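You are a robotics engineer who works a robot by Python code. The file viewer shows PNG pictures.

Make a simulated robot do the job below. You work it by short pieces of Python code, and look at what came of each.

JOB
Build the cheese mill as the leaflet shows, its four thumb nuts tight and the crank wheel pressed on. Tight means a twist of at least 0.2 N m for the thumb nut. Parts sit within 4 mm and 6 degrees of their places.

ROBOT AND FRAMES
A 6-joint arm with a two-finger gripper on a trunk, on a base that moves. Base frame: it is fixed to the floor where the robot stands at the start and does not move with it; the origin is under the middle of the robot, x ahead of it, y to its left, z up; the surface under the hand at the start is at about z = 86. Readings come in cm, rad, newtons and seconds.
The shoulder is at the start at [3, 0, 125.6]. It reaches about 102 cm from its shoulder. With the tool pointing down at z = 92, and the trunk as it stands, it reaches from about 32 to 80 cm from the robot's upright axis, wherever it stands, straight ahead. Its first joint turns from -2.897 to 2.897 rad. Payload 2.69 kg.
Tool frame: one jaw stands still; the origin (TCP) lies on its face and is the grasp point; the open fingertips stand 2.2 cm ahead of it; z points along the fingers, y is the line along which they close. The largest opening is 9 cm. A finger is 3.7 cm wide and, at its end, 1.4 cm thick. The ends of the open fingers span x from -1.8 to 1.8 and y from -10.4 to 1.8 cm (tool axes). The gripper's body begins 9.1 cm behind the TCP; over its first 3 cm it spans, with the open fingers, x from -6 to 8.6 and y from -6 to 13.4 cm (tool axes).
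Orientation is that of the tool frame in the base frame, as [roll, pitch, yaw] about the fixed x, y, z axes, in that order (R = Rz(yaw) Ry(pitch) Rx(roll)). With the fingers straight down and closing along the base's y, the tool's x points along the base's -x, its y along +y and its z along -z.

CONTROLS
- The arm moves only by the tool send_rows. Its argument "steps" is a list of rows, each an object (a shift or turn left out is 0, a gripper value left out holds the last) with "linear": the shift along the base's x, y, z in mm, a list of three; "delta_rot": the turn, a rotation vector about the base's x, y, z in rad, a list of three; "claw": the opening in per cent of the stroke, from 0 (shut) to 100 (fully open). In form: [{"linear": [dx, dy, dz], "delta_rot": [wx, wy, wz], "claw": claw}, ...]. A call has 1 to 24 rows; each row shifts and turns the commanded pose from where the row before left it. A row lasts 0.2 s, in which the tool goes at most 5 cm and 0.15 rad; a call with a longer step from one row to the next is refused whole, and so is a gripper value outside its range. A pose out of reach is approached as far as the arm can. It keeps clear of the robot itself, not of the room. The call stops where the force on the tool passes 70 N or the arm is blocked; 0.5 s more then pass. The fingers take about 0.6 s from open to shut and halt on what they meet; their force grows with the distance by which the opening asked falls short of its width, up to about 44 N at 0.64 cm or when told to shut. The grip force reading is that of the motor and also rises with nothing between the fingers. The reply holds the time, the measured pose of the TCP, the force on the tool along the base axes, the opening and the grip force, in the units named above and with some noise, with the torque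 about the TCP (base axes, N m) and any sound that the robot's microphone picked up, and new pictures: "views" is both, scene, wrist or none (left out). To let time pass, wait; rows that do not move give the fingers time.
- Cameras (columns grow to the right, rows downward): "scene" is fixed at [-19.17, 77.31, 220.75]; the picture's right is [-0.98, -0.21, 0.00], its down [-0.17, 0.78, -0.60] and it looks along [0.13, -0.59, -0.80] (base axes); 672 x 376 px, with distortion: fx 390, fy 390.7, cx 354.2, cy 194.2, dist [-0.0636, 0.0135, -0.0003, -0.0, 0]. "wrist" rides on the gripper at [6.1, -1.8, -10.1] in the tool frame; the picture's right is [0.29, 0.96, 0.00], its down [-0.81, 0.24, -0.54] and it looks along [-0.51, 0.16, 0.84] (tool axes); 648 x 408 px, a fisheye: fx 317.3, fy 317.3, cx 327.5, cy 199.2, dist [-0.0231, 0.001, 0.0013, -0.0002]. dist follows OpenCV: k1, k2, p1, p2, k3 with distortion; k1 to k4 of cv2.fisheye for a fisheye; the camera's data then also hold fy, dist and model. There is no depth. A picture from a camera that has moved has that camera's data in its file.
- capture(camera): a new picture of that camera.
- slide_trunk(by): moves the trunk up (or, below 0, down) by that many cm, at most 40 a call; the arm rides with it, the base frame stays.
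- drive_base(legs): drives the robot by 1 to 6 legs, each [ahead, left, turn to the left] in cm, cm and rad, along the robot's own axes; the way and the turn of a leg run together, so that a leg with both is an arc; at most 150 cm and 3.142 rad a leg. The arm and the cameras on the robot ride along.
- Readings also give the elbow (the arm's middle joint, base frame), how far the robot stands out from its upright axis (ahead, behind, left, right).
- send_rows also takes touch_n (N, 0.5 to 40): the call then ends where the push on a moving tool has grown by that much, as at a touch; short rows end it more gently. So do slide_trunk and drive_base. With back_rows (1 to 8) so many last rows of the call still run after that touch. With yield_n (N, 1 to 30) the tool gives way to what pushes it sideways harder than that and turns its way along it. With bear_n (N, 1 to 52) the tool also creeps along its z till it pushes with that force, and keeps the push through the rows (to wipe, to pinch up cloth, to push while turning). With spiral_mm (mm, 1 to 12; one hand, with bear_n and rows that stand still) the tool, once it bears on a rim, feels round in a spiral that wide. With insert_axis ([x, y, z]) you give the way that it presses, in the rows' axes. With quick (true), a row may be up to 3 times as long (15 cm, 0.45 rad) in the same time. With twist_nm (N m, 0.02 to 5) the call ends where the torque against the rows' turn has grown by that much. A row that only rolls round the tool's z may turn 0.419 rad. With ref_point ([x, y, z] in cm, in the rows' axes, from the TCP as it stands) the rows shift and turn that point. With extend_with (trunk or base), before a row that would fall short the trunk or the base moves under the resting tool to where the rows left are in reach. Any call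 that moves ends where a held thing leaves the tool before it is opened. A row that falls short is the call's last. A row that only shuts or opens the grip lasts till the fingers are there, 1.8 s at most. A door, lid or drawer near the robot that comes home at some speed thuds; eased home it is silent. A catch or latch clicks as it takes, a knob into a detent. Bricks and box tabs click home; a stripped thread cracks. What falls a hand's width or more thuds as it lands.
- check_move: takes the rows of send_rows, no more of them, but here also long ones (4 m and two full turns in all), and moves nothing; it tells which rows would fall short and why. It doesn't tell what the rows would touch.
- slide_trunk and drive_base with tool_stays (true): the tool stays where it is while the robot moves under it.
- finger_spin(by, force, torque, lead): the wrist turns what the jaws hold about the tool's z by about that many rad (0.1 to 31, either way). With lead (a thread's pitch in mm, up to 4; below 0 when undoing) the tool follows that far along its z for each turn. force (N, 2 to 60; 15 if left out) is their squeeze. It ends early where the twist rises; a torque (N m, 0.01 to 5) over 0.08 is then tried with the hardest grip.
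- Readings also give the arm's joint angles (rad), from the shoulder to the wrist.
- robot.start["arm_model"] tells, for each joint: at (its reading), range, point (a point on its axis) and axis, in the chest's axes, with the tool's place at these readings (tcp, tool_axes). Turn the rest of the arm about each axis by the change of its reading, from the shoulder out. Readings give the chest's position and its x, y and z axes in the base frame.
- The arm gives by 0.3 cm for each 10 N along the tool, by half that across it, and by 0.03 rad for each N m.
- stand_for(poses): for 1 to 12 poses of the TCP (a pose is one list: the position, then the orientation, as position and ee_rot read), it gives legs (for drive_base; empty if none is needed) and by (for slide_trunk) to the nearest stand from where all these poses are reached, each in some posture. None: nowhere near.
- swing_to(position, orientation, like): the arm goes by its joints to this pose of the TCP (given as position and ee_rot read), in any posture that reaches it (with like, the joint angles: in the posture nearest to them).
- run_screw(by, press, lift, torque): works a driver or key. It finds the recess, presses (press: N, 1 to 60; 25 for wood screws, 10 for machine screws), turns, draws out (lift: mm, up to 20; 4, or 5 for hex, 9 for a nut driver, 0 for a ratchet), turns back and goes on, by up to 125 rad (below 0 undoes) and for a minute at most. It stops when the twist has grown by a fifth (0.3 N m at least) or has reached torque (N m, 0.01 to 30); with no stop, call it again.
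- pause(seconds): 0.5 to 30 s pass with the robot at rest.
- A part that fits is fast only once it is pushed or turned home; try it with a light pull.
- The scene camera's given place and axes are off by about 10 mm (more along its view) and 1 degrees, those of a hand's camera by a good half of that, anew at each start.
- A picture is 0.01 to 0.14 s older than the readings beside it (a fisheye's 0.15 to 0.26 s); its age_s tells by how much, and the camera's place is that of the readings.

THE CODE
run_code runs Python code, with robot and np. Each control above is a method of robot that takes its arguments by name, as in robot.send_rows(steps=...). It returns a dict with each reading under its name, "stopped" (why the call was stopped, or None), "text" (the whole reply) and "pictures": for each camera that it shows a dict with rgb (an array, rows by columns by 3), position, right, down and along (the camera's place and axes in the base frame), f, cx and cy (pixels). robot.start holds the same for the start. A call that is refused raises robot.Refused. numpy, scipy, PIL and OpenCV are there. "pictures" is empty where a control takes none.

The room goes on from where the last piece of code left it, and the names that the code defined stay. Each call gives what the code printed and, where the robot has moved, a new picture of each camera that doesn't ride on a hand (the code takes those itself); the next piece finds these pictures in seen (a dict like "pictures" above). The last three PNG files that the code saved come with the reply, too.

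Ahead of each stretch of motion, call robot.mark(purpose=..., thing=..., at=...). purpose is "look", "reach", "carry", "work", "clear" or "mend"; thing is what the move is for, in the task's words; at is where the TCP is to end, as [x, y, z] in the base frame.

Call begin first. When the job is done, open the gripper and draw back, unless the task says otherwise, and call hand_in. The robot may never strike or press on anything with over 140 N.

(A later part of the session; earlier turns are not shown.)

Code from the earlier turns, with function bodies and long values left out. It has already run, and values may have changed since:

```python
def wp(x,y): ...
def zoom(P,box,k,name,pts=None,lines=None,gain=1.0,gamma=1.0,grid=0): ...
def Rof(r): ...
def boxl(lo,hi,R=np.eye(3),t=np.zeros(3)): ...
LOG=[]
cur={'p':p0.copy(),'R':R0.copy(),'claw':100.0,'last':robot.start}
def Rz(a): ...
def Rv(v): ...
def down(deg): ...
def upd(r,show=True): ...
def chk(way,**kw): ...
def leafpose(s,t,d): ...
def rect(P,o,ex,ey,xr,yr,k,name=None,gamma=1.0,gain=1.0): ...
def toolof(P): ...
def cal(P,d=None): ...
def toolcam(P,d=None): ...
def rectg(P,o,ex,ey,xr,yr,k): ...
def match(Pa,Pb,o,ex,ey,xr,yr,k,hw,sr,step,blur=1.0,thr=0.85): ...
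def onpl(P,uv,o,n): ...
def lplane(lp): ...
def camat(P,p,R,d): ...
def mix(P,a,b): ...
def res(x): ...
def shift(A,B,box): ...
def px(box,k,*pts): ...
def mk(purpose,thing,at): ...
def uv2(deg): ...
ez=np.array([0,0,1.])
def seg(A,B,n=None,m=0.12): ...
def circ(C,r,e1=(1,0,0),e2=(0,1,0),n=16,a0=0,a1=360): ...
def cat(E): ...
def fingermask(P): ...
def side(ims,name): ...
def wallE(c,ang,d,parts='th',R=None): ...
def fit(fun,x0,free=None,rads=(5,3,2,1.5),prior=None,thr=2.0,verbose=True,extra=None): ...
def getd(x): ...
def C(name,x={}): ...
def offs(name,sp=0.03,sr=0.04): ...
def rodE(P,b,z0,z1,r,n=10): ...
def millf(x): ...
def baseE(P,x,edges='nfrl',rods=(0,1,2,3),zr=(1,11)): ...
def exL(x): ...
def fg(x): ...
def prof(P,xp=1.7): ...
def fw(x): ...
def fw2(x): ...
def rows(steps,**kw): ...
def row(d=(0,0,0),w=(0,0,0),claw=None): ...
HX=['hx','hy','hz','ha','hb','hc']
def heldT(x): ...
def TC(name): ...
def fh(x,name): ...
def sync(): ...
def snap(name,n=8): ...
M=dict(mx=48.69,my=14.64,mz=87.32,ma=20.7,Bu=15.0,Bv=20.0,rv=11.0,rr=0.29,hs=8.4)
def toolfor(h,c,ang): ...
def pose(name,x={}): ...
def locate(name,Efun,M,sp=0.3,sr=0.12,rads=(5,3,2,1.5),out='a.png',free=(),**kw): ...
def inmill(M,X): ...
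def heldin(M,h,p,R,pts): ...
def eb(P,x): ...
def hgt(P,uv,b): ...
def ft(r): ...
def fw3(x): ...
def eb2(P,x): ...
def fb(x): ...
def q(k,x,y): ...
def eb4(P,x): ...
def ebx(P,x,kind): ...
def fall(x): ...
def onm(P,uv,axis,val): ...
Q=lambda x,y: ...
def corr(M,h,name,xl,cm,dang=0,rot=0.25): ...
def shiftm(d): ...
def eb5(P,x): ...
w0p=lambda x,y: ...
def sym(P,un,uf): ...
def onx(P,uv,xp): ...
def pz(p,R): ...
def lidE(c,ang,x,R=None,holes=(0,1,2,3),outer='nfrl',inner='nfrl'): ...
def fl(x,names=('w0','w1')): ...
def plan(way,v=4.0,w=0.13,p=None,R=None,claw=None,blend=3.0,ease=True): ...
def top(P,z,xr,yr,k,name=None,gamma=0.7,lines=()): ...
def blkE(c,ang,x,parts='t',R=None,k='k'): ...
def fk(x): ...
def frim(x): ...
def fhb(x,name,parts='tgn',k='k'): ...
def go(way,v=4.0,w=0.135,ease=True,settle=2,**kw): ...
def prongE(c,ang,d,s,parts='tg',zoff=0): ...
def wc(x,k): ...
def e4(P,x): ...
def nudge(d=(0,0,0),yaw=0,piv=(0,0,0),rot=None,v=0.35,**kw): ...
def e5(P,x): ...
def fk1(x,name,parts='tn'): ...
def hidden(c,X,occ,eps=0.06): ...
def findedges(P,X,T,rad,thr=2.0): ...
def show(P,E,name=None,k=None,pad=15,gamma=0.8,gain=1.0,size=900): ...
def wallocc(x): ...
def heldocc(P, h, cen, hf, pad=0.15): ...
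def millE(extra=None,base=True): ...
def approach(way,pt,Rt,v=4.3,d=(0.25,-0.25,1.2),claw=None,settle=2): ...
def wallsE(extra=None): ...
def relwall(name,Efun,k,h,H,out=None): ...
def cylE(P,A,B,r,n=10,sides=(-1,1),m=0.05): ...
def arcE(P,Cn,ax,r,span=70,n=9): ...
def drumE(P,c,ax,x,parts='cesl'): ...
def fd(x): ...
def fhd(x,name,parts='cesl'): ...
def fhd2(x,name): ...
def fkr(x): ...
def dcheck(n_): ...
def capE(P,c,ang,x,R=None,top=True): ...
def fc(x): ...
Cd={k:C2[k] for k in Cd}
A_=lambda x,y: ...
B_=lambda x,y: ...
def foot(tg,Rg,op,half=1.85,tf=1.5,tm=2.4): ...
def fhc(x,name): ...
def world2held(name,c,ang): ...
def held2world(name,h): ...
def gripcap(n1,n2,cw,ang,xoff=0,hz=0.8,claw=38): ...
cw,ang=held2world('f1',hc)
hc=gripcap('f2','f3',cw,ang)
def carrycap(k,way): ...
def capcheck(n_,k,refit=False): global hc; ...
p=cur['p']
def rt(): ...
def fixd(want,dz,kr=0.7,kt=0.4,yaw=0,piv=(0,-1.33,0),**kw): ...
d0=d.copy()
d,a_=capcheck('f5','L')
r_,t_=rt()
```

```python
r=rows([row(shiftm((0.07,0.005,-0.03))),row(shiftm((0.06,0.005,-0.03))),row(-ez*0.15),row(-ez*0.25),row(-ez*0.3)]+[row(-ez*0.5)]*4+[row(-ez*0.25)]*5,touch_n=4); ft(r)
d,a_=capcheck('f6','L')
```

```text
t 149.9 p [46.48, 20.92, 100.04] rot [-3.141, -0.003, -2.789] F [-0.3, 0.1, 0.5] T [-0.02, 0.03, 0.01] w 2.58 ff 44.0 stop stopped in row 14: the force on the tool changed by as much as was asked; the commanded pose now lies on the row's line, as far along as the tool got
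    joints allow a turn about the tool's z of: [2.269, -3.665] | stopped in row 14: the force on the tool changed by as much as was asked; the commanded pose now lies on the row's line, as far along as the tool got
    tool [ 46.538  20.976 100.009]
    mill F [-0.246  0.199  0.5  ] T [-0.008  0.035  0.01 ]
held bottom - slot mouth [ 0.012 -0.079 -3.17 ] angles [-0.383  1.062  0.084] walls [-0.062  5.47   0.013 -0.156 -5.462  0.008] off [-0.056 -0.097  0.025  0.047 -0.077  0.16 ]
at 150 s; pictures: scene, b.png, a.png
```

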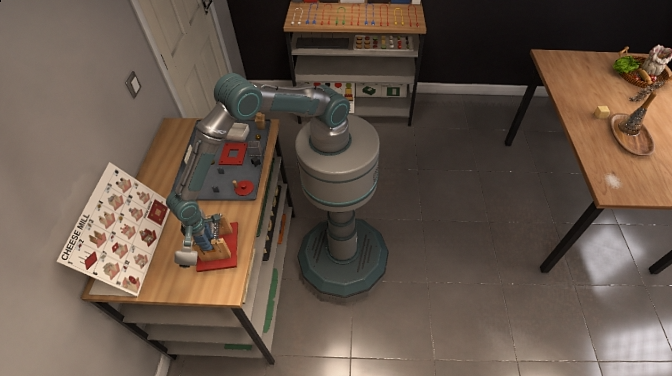

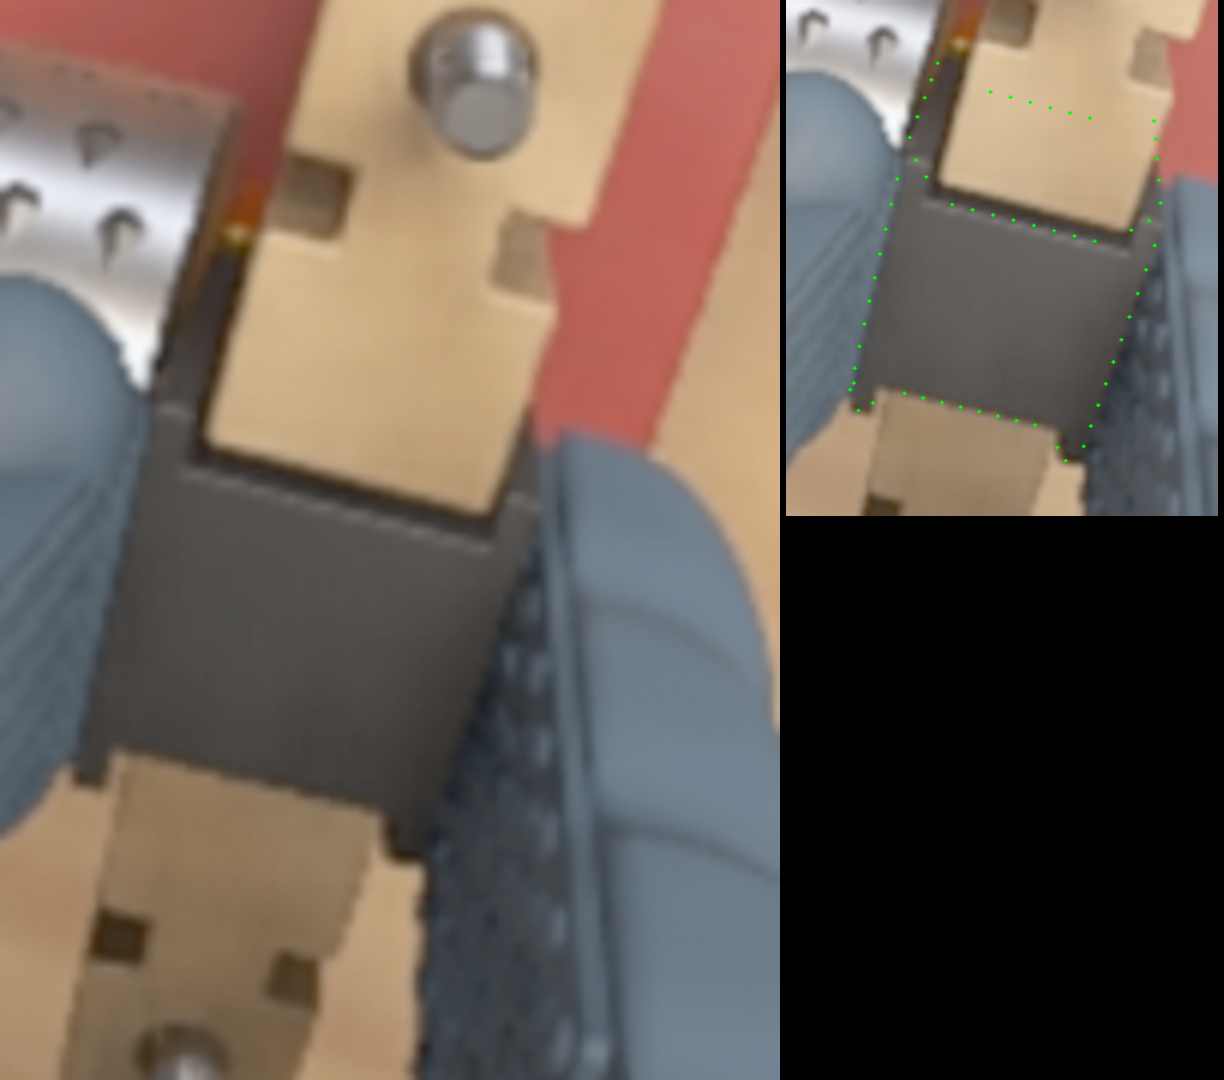

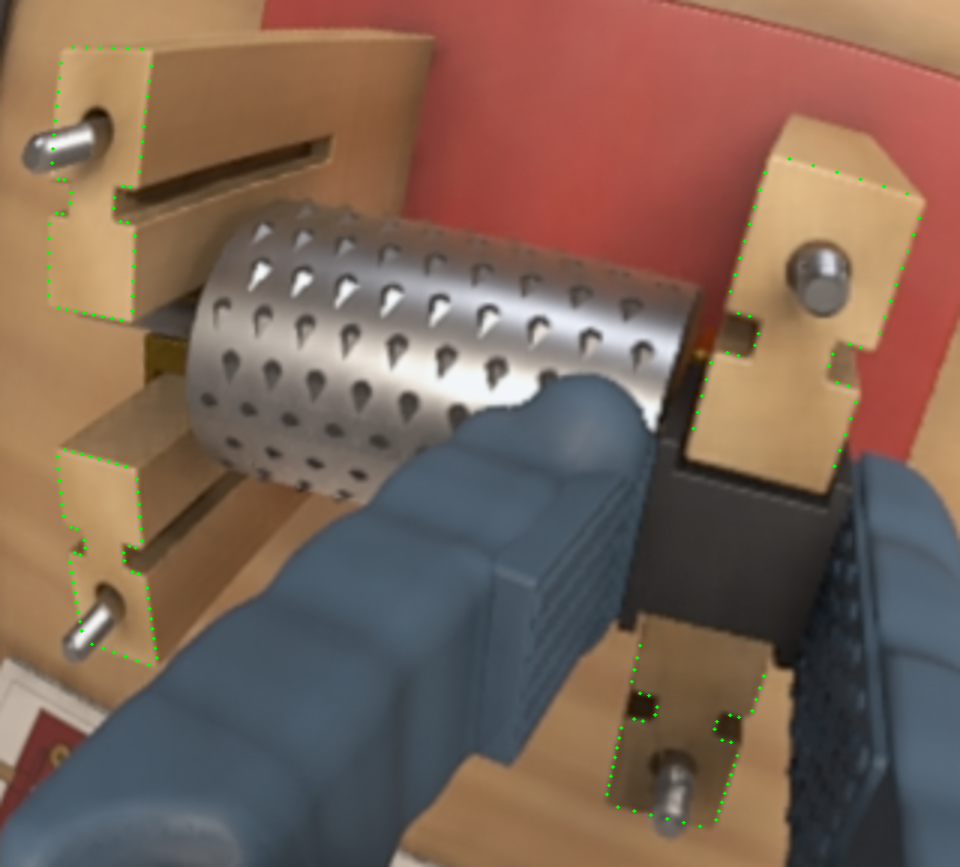

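```python
u,v=uv2(M['ma']); p=cur['p'].copy()
mk('clear','bearing cap',p+ez*5)
rows([row(ez*0.08,claw=36),row(v*0.25+ez*0.1,claw=38),row(ez*1.5),row(ez*2.8)])
P=snap('f7'); zoom(P,(200,60,420,300),4,'b.png',gamma=0.6)
c2=np.array([Cd['c2x']-0.05,Cd['c2y']+0.05,89.56]); uc,vc=uv2(Cd['c2a'])
tg=c2+vc*(1.34+0.3)+uc*0.35+ez*0.8
mk('reach','bearing cap',tg)
go([(np.array([48,-2,104.5]),down(35),38),(tg+np.array([-0.5,3,8]),down(50),38),(tg+ez*5,down(Cd['c2a']),37)])
P=snap('g1')
hc=fit(lambda x:fhc(x,'g1'),dict(Cd,**world2held('g1',c2,Cd['c2a'])),['hx','hy','hz','hc'],rads=(5,3,2,1.5),thr=1)
print(held2world('g1',hc)); side([zoom(P,(0,0,648,408),2,None,gamma=0.7),show(*fhc(hc,'g1')[0],size=600,gamma=0.5)],'a.png')
```

```text
t 151.8 p [46.36, 21.11, 104.38] rot [-3.138, -0.004, -2.786] F [0.6, -0.2, -0.2] T [-0.03, 0.01, -0.02] w 3.45 ff 0.5 stop None
    joints allow a turn about the tool's z of: [2.269, -3.665]
    tool [ 46.377  21.137 104.35 ]
t 156.3 p [48.38, -28.37, 95.5] rot [3.132, 0.002, -2.202] F [-0.2, 0.8, 0.4] T [-0.01, -0.03, -0.01] w 3.45 ff 0.1 stop None
    mean force: [-0.04, -0.02, 0.23] | joints allow a turn about the tool's z of: [4.014, -2.094]
    tool [ 48.471 -28.289  95.448] err [-0.01  0.02  0.09] [ 0.44  0.36 -0.13] q [-0.072, 0.621, 0.0, 2.409, 0.065, 0.113, -0.932]
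hx=0.395(0.02) hy=-1.708(0.00) hz=6.019(0.04) hc=-0.028(0.24) | n [60] med 0.13
(array([ 49.581, -29.568,  89.412]), np.float64(53.94047964520525))
at 156 s; pictures: scene, b.png, a.png
```

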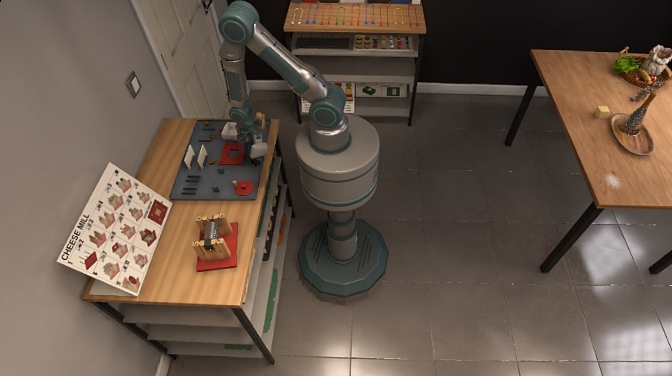

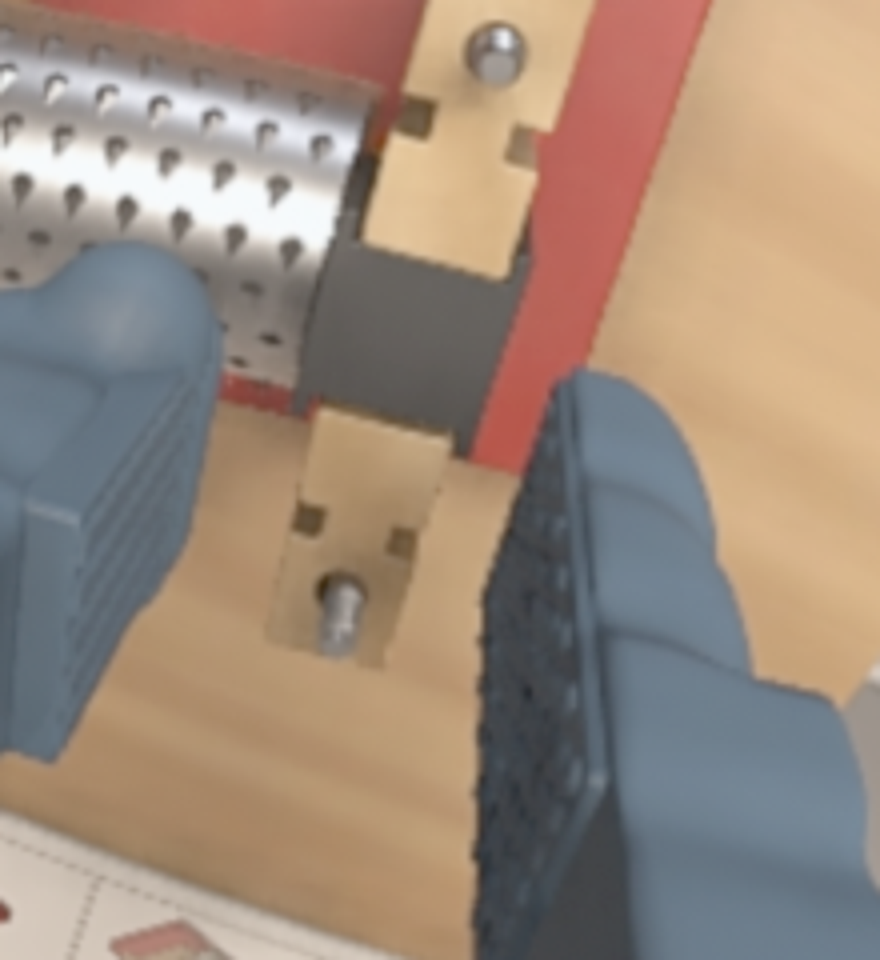

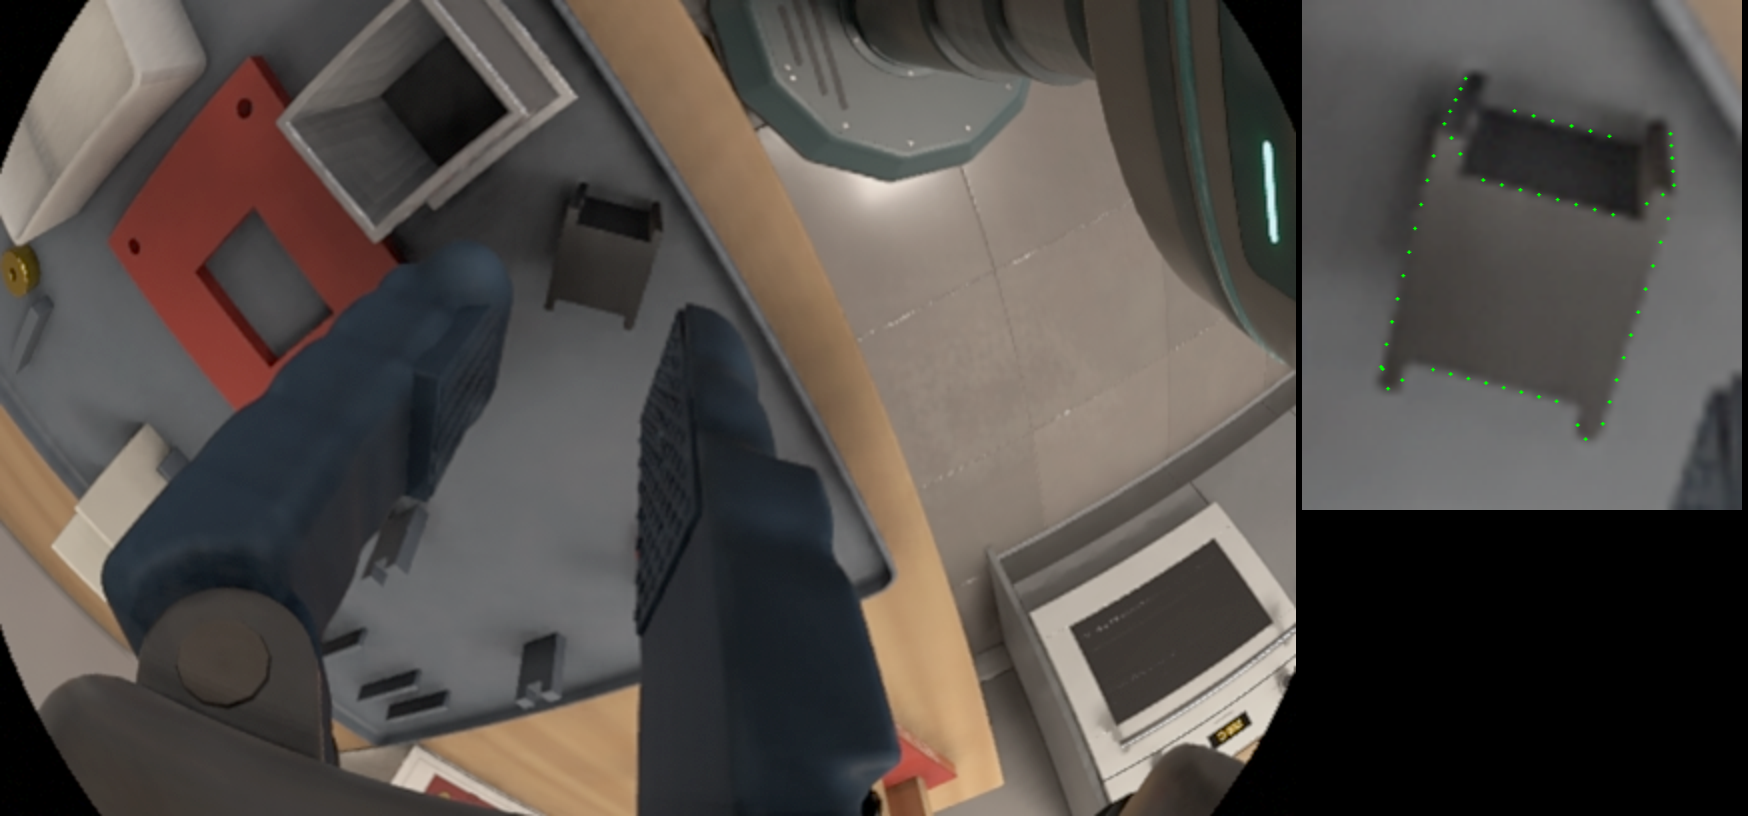

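```python
cw,ang=held2world('g1',hc); cw[2]=89.5; uc,vc=uv2(ang); tg=cw+vc*(1.34+0.25)+uc*0.35+ez*0.8
chk([(tg+ez*2,down(ang)),(tg,None)])
side([top(C('g1'),92.3,(44,58),(-40,-24),45,gamma=0.6,lines=foot(tg,down(ang),3.35)),top(C('g1'),88.0,(44,58),(-40,-24),45,gamma=0.6,lines=foot(tg,down(ang),3.35,1.6,1.2,1.6))],'a.png')
```

```text
every row is in reach
at 156 s; pictures: scene, a.png
```

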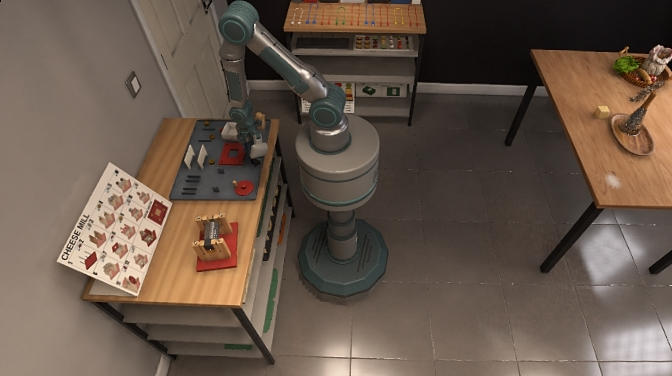

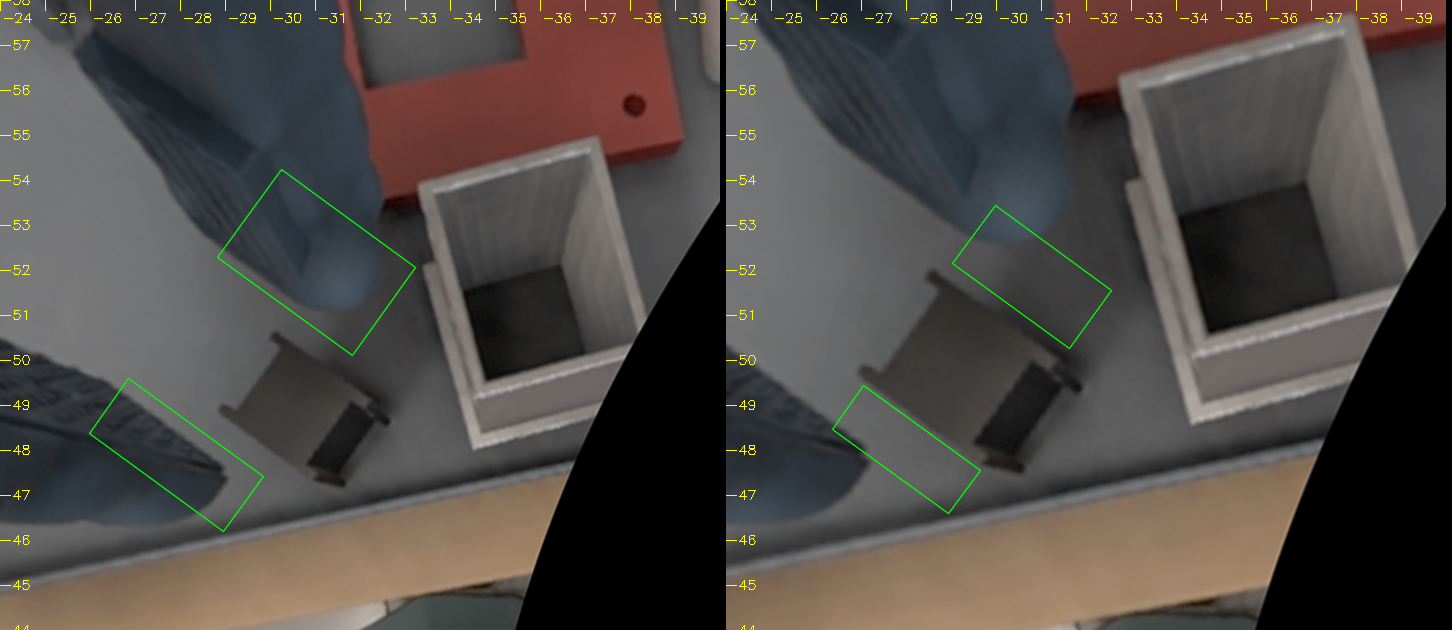

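```python
mk('reach','bearing cap',tg)
r=robot.slide_trunk(by=-5.1,touch_n=6); upd(r); sync(); print(r['joint angles'],r['trunk travel left (down, up)'])
r=rows([row(-vc*0.05),row()])
snap('g2'); hc=fit(lambda x:fhc(x,'g2'),dict(Cd,**world2held('g2',cw,ang)),['hx','hy','hz','hc'],rads=(5,3,2,1.5),thr=1)
gap=-hc['hy']-1.335; print(gap); assert -0.05<gap<0.55 and 0.55<hc['hz']<1.0
rows([row(-vc*max(gap-0.06,0),claw=34),row(claw=0),row()])
snap('g3'); hc=fit(lambda x:fhc(x,'g3'),dict(hc,hy=-1.33),HX,rads=(4,3,2,1.5),thr=1,prior={'ha':(0,0.3),'hc':(0,0.5)})
show(*fhc(hc,'g3')[0],'a.png',size=700,gamma=0.5);
```

```text
t 160.1 p [48.39, -28.31, 90.52] rot [3.134, 0.002, -2.202] F [0.1, -0.8, -0.1] T [0.02, 0.03, 0.01] w 3.45 ff 0.1 stop None
[-0.07, 0.621, 0.0, 2.409, 0.059, 0.113, -0.927] [-27.4, 26.6]
t 160.5 p [48.39, -28.31, 90.48] rot [3.133, 0.003, -2.202] F [-0.5, 0.3, 0.2] T [-0.02, 0.04, -0.01] w 3.45 ff 0.0 stop None
    joints allow a turn about the tool's z of: [4.014, -2.094]
    tool [ 48.435 -28.276  90.412]
hx=0.436(0.01) hy=-1.670(0.00) hz=0.896(0.03) hc=-0.353(0.21) | n [59] med 0.2
0.33547933460404833
t 161.4 p [48.71, -28.54, 90.51] rot [3.138, 0.007, -2.202] F [-0.4, 0.8, 0.3] T [0.01, 0.03, 0.02] w 2.6 ff 44.2 stop None
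    mean force: [0.66, -0.64, 0.53] | joints allow a turn about the tool's z of: [4.014, -2.094]
    tool [ 48.685 -28.547  90.478]
hx=0.421(0.02) hy=-1.318(0.01) hz=0.885(0.03) ha=0.451(0.26) hb=0.053(0.21) hc=-0.796(0.23) | n [47] med 0.17
at 161 s; pictures: scene, a.png
```

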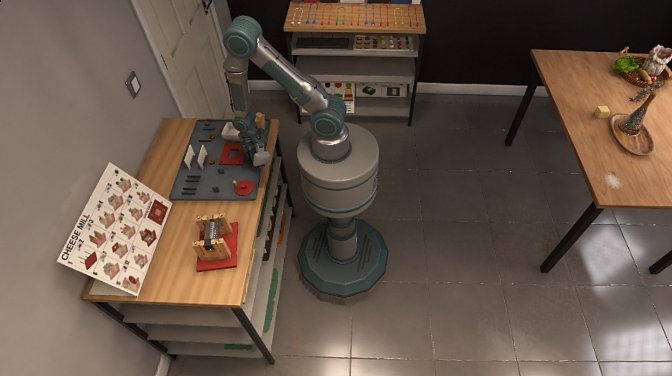

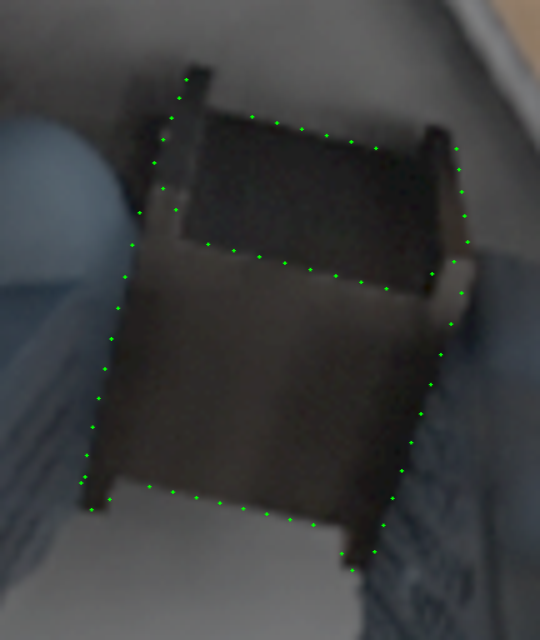

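```python
p=cur['p']
carrycap('R',[(p+ez*7+np.array([-0.2,0.4,0]),None),(p+np.array([0.5,10,14]),down(42)),(np.array([50.5,-2,106.5]),down(26))])
d,a_=capcheck('g4','R',True)
```

```text
t 166.1 p [50.42, 10.74, 103.92] rot [-3.141, -0.009, -2.774] F [0.3, 0.6, 0.5] T [-0.02, 0.02, -0.01] w 2.6 ff 44.3 stop None
    mean force: [0.05, -0.08, -0.33] | joints allow a turn about the tool's z of: [2.443, -3.491]
    tool [ 50.439  10.805 103.915] err [-0.    0.04 -0.1 ] [-0.2   0.51  0.46] q [-0.843, 0.604, 0.0, 1.751, 0.005, 0.792, 0.475]
hx=0.427(0.02) hy=-1.314(0.01) hz=0.873(0.03) ha=0.642(0.33) hb=0.030(0.35) hc=-0.418(0.25) | n [38] med 0.19
held bottom - slot mouth [-0.048  0.153  0.63 ] angles [-0.602  0.475  0.717] walls [-0.081  5.457  0.055 -0.145 -5.491  0.245] off [-0.084  0.072  0.066  0.076 -0.08  -0.016]
at 166 s; pictures: scene, b.png, a.png
```

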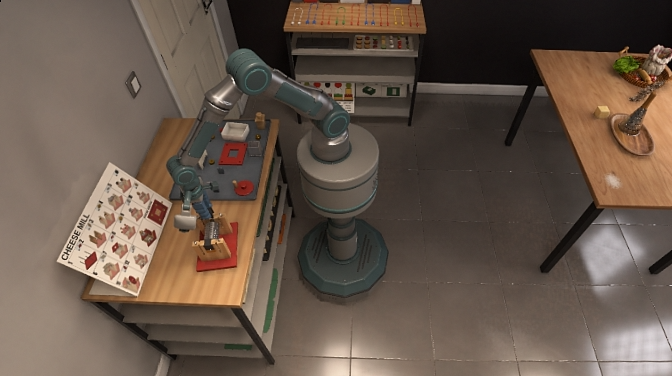

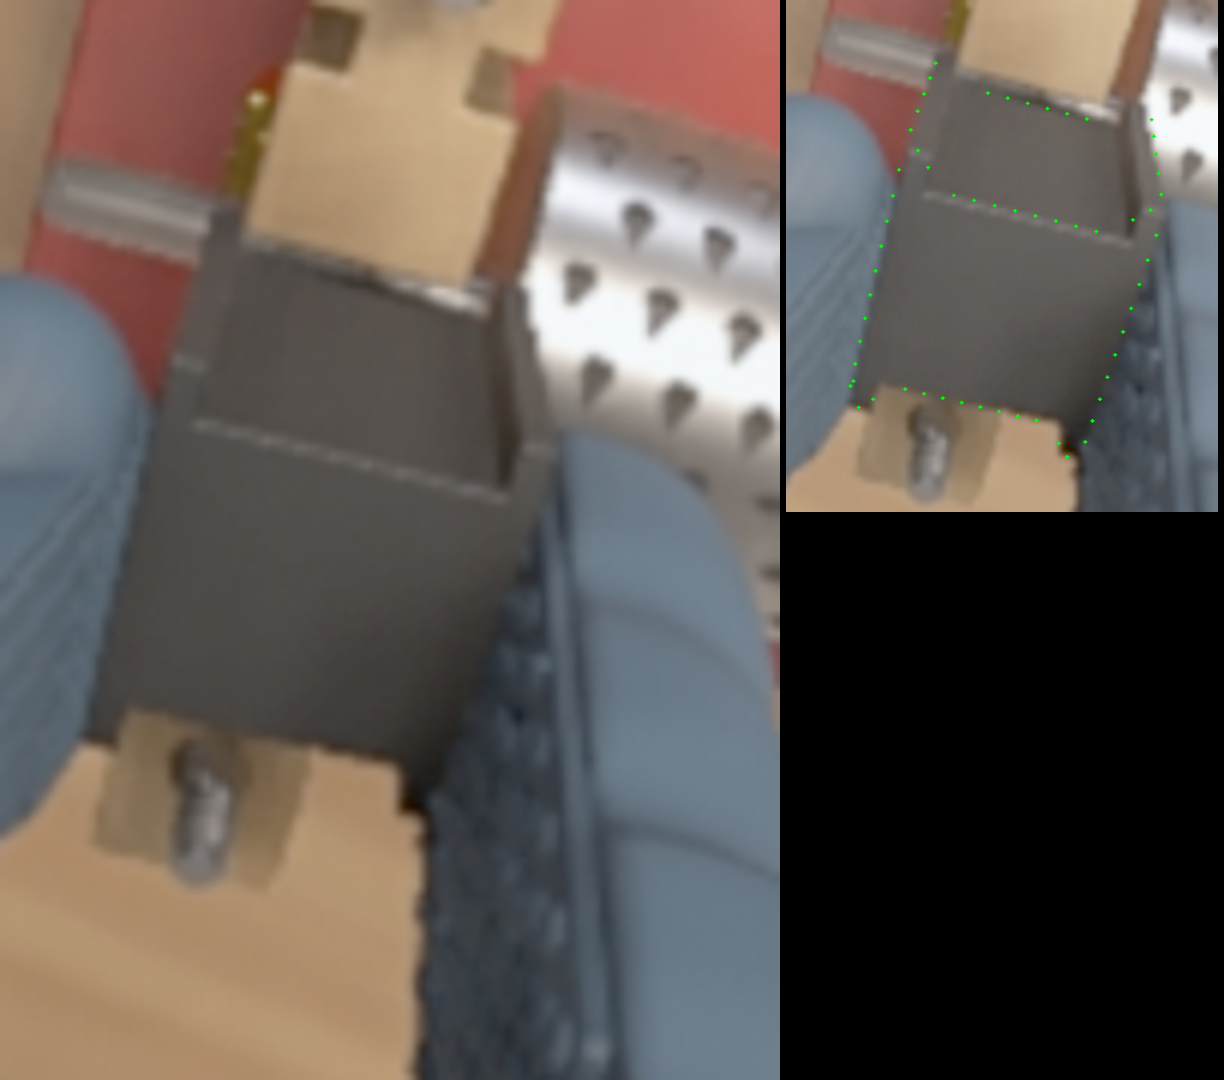

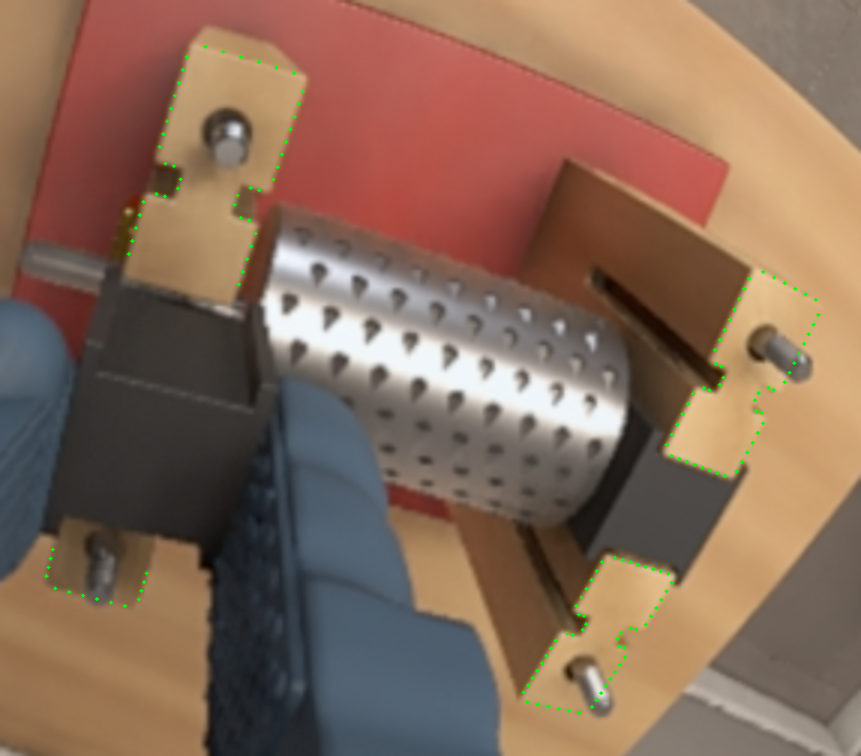

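```python
mk('carry','bearing cap',cur['p']+shiftm((0.04,-0.18,-3.6)))
nudge((0.04,-0.18,-0.1),yaw=-0.5,piv=(0.43,-1.31,0))
capcheck('g5','R')
```

```text
t 166.8 p [50.59, 10.75, 103.98] rot [-3.14, -0.007, -2.788] F [-1.2, -0.4, -0.3] T [0.01, -0.01, 0.04] w 2.6 ff 43.8 stop None
    mean force: [0.0, -0.19, -0.43] | joints allow a turn about the tool's z of: [2.443, -3.491]
    tool [ 50.623  10.777 103.908] err [0.07 0.13 0.09] [ 0.03 -0.19 -0.29] q [-0.841, 0.604, 0.0, 1.752, 0.002, 0.789, 0.49]
held bottom - slot mouth [-0.014 -0.09   0.543] angles [-0.639  0.268  0.172] walls [-0.06   5.478 -0.074 -0.136 -5.477  0.16 ] off [-0.147 -0.102 -0.014  0.083 -0.099  0.147]
at 167 s; pictures: scene, b.png, a.png
```

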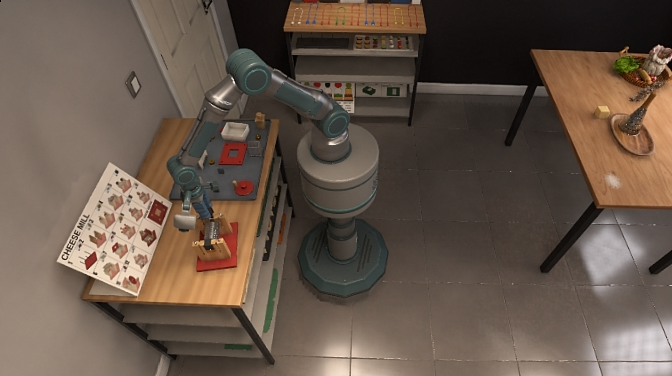

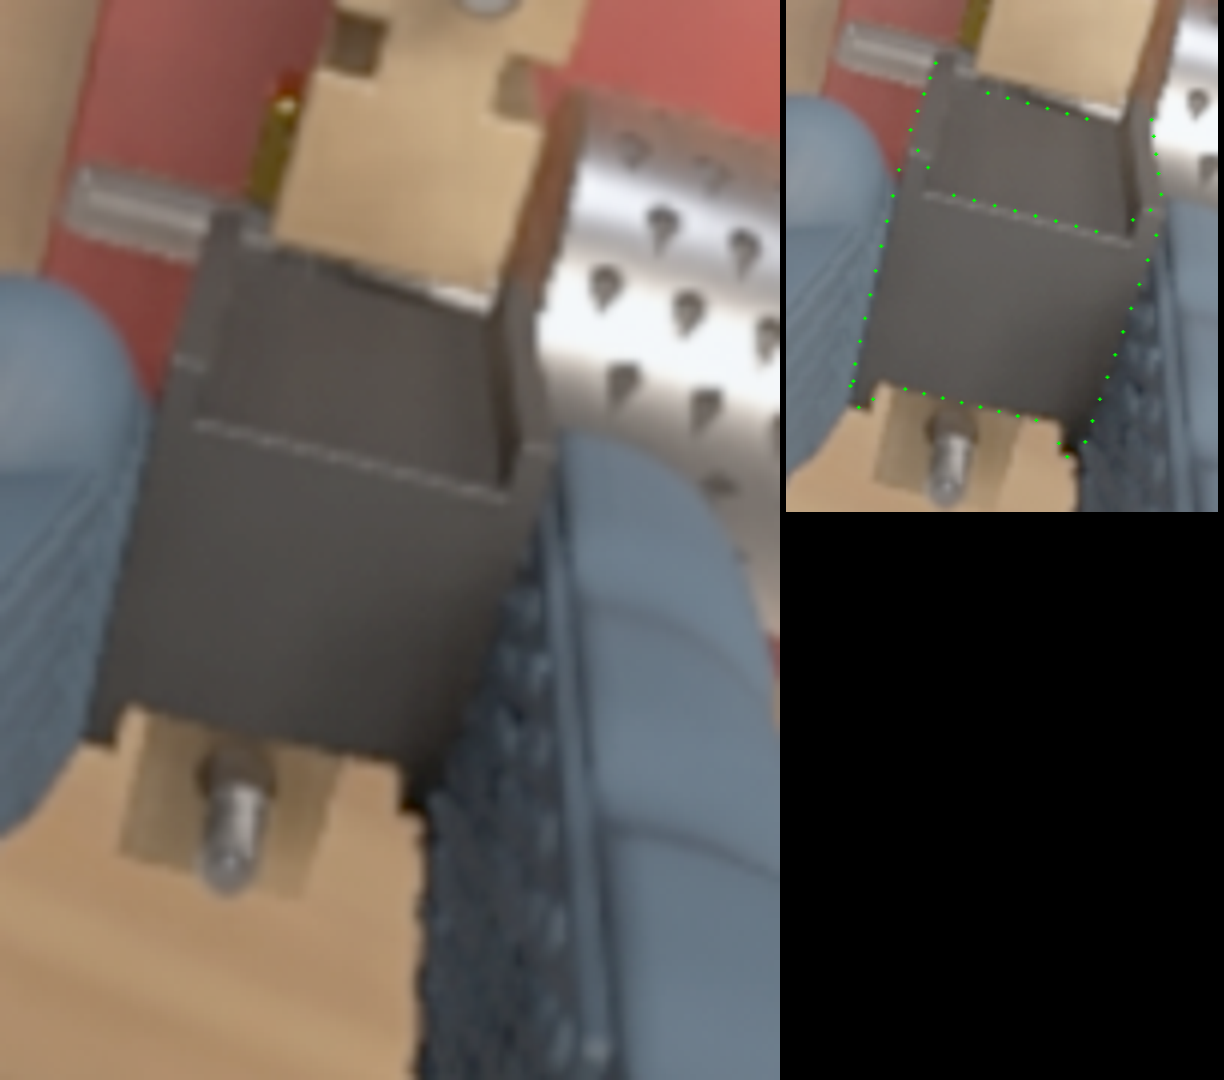

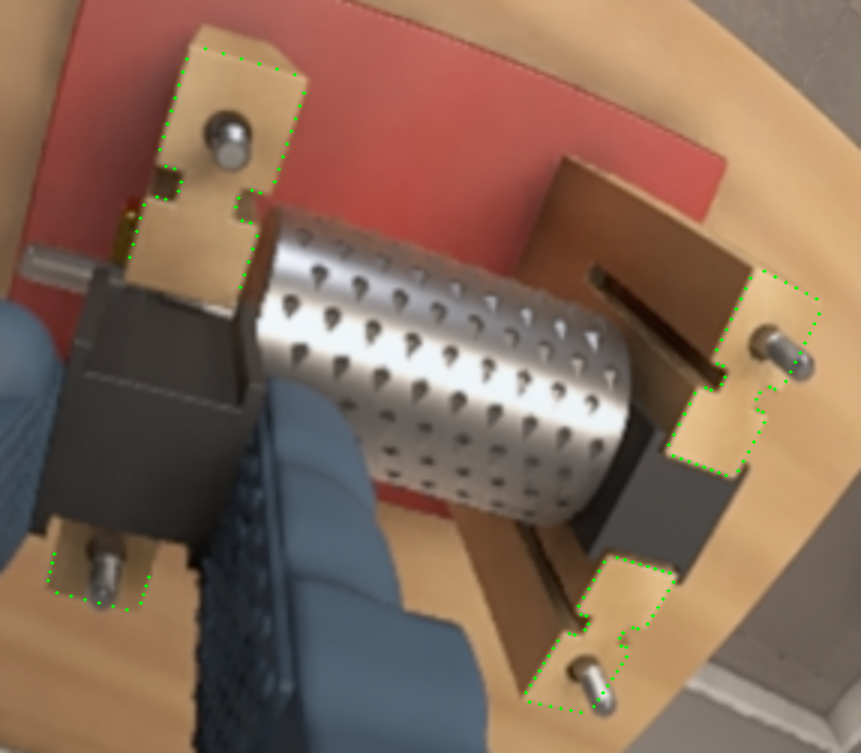

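```python
p0=cur['p'].copy()
r=rows([row(shiftm((0.0,0.03,-0.35)))]+[row((0,0,-0.45))]*7+[row((0,0,-0.35))],touch_n=4)
ft(r); print('went',inmill(M,cur['p'])-inmill(M,p0))
P=snap('g6'); zoom(P,(220,60,520,300),4,'a.png',gamma=0.6)
```

```text
t 168.1 p [50.5, 10.91, 103.38] rot [-3.141, -0.005, -2.79] F [-0.8, -0.3, 0.2] T [0.02, -0.01, -0.03] w 2.6 ff 43.9 stop stopped in row 4: the force on the tool changed by as much as was asked; the commanded pose now lies on the row's line, as far along as the tool got
    joints allow a turn about the tool's z of: [2.443, -3.491] | stopped in row 4: the force on the tool changed by as much as was asked; the commanded pose now lies on the row's line, as far along as the tool got
    tool [ 50.536  10.852 103.31 ]
    mill F [-0.854 -0.001  0.2  ] T [ 0.015 -0.016 -0.03 ]
went [-0.055  0.101 -0.598]
at 168 s; pictures: scene, a.png
```

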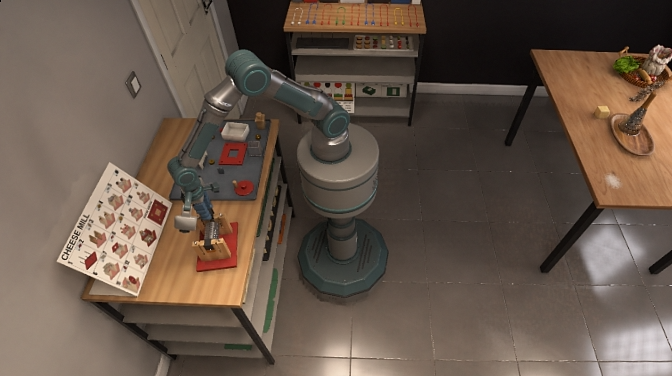

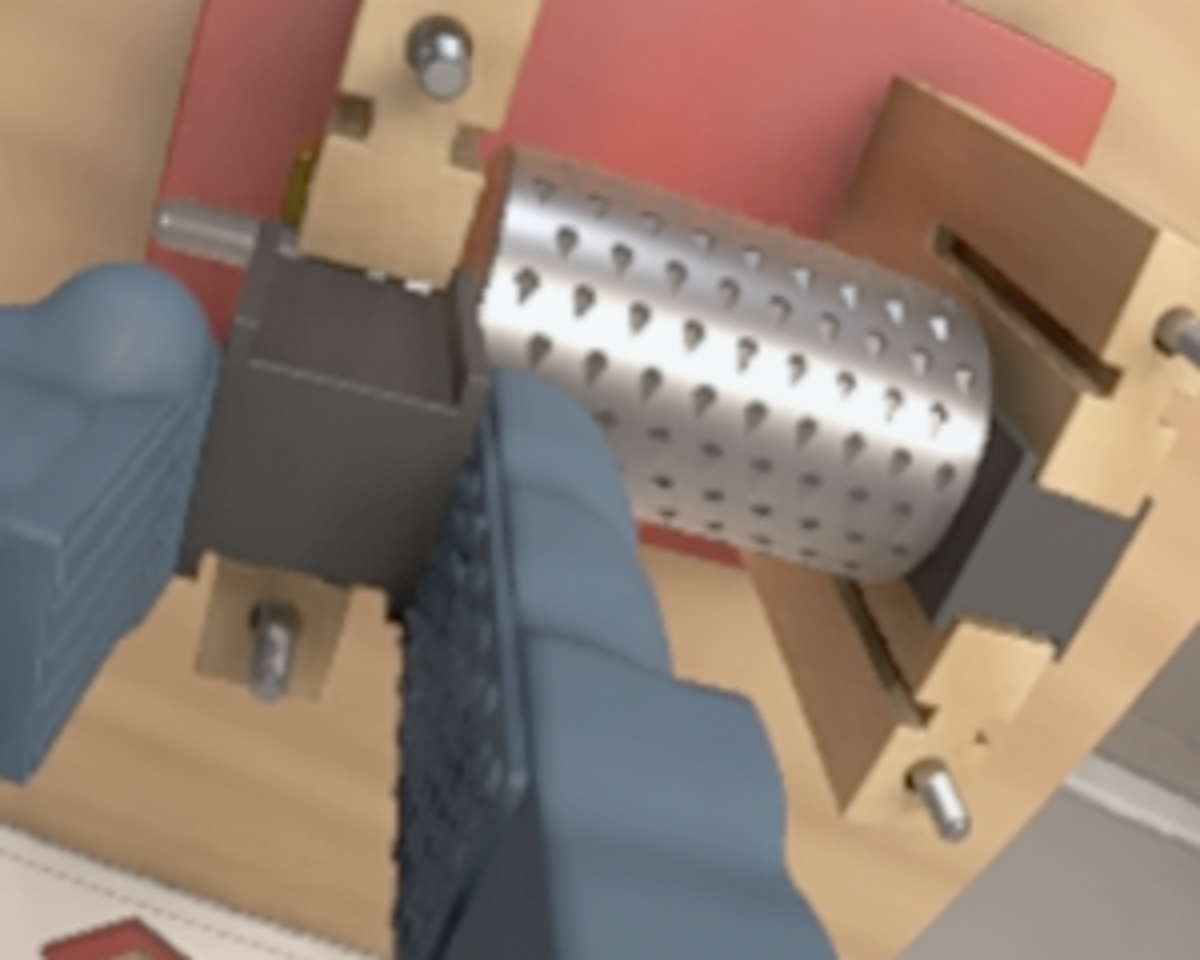

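```python
capcheck('g6b','R',refit=True)
for l in LOG[-16:]: print(l['time'],l['position'],l['force'],l['ft_torque'],l['stopped'] and l['stopped'][:30])
```

```text
hx=0.467(0.02) hy=-1.316(0.01) hz=0.799(0.03) ha=0.374(0.34) hb=1.018(0.23) hc=-0.183(0.25) | n [40] med 0.32
held bottom - slot mouth [-0.088 -0.071  0.025] angles [-0.325  1.202 -0.296] walls [-0.063  5.486  0.095 -0.15  -5.463  0.162] off [-0.056 -0.161 -0.007  0.063 -0.097  0.038]
133.7 [46.09, 13.54, 95.47] [1.4, -0.4, -1.0] [-0.04, 0.0, 0.02] stopped in row 13: the force o
135.4 [45.76, 13.33, 103.94] [0.2, -0.1, -0.7] [-0.02, -0.02, -0.03] None
138.6 [53.58, -23.73, 93.24] [-0.4, -0.4, 0.7] [-0.03, 0.03, 0.0] None
140.0 [53.89, -23.54, 90.38] [-1.0, 0.3, 0.2] [-0.01, -0.01, -0.02] None
141.0 [53.96, -23.59, 90.35] [-0.5, -1.1, 0.4] [-0.01, -0.02, -0.02] None
145.3 [46.06, 20.98, 103.75] [0.2, -0.5, -0.1] [0.02, -0.01, -0.03] None
146.4 [46.3, 20.88, 103.61] [-0.1, -1.0, -0.9] [0.02, -0.03, 0.03] None
149.9 [46.48, 20.92, 100.04] [-0.3, 0.1, 0.5] [-0.02, 0.03, 0.01] stopped in row 14: the force o
151.8 [46.36, 21.11, 104.38] [0.6, -0.2, -0.2] [-0.03, 0.01, -0.02] None
156.3 [48.38, -28.37, 95.5] [-0.2, 0.8, 0.4] [-0.01, -0.03, -0.01] None
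160.1 [48.39, -28.31, 90.52] [0.1, -0.8, -0.1] [0.02, 0.03, 0.01] None
160.5 [48.39, -28.31, 90.48] [-0.5, 0.3, 0.2] [-0.02, 0.04, -0.01] None
161.4 [48.71, -28.54, 90.51] [-0.4, 0.8, 0.3] [0.01, 0.03, 0.02] None
166.1 [50.42, 10.74, 103.92] [0.3, 0.6, 0.5] [-0.02, 0.02, -0.01] None
166.8 [50.59, 10.75, 103.98] [-1.2, -0.4, -0.3] [0.01, -0.01, 0.04] None
168.1 [50.5, 10.91, 103.38] [-0.8, -0.3, 0.2] [0.02, -0.01, -0.03] stopped in row 4: the force on
at 168 s; pictures: b.png, a.png
```

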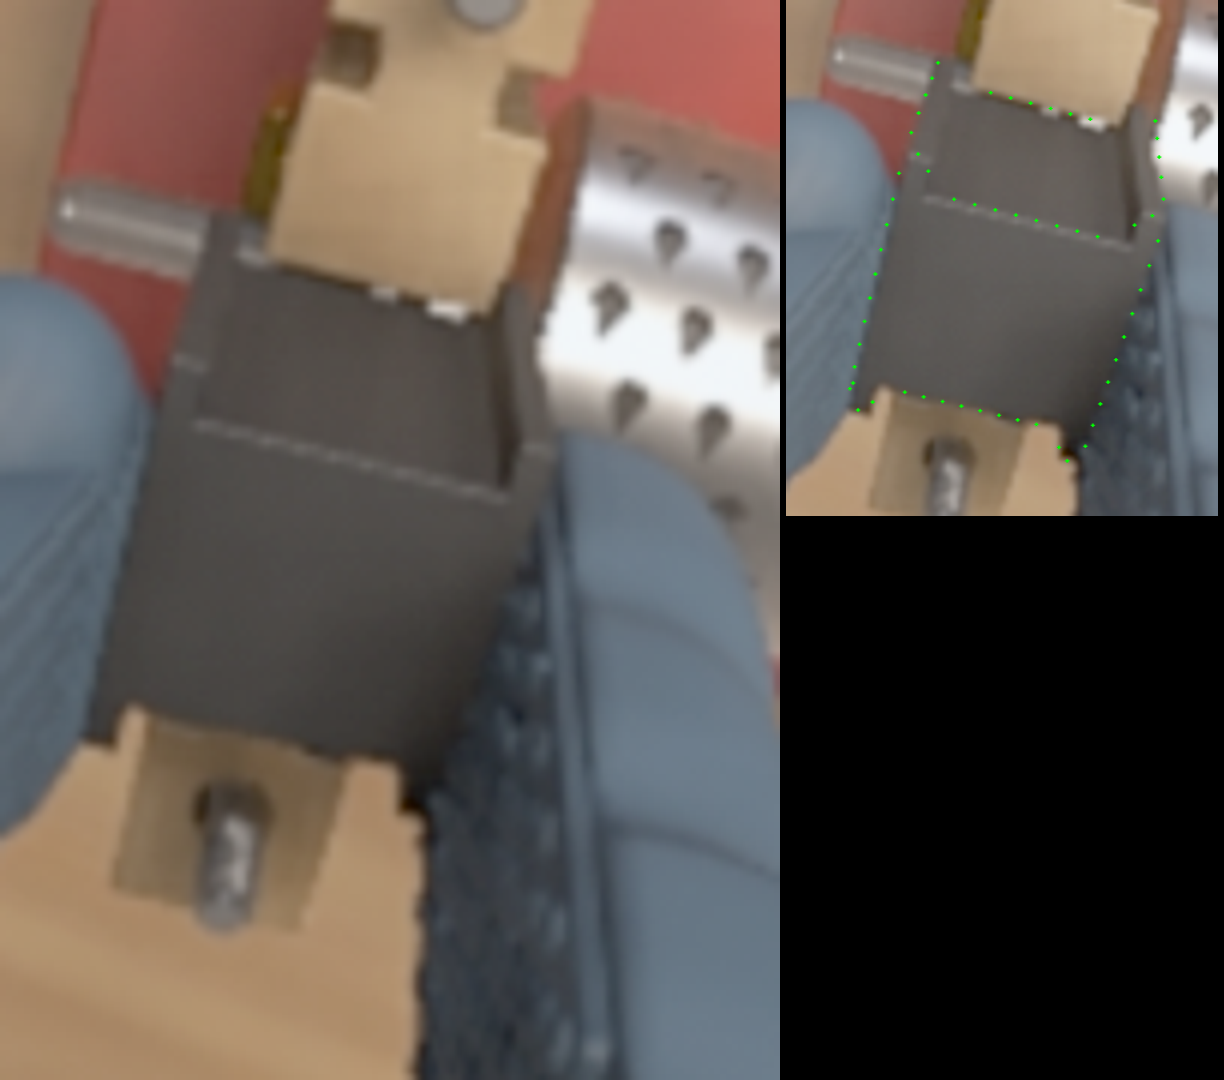

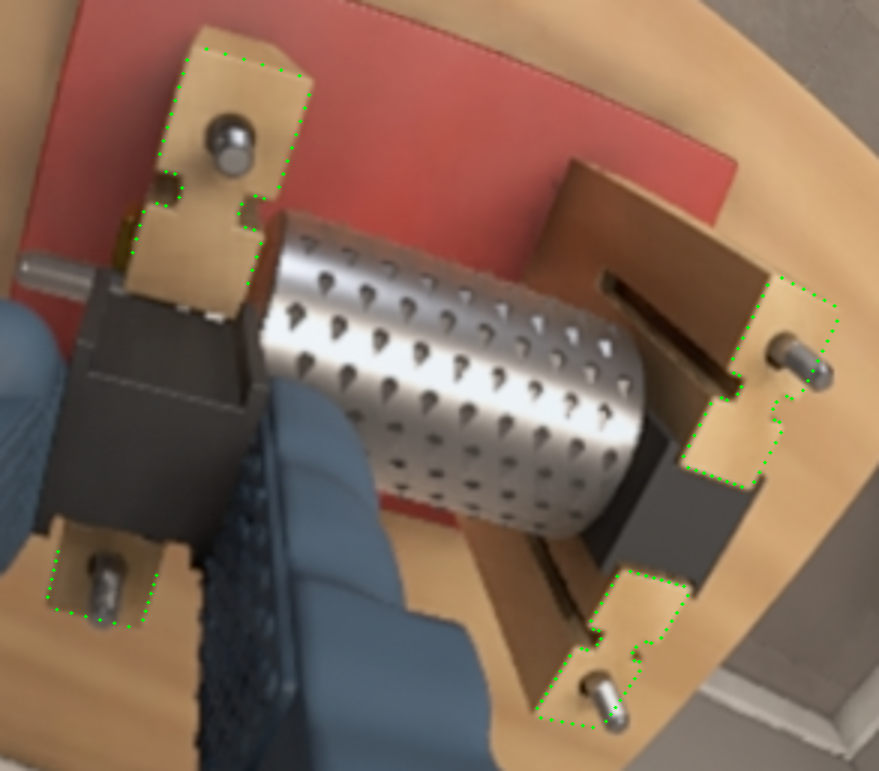

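```python
p0=cur['p'].copy()
r=rows([row(shiftm((0.07,0.05,0.06))),row(shiftm((0.02,0.0,0.0))),row((0,0,-0.15))]+[row((0,0,-0.45))]*7,touch_n=4)
ft(r); print('went',inmill(M,cur['p'])-inmill(M,p0))
P=snap('g7'); zoom(P,(220,60,520,300),4,'a.png',gamma=0.6)
```

```text
t 169.5 p [50.64, 10.85, 103.24] rot [3.141, -0.007, -2.789] F [-0.5, 0.1, 0.4] T [0.06, 0.05, 0.02] w 2.6 ff 43.7 stop stopped in row 5: the force on the tool changed by as much as was asked; the commanded pose now lies on the row's line, as far along as the tool got
    joints allow a turn about the tool's z of: [2.443, -3.491] | stopped in row 5: the force on the tool changed by as much as was asked; the commanded pose now lies on the row's line, as far along as the tool got
    tool [ 50.657  10.793 103.2  ]
    mill F [-0.433  0.269  0.4  ] T [0.074 0.026 0.02 ]
went [ 0.092 -0.098 -0.11 ]
at 170 s; pictures: scene, a.png
```

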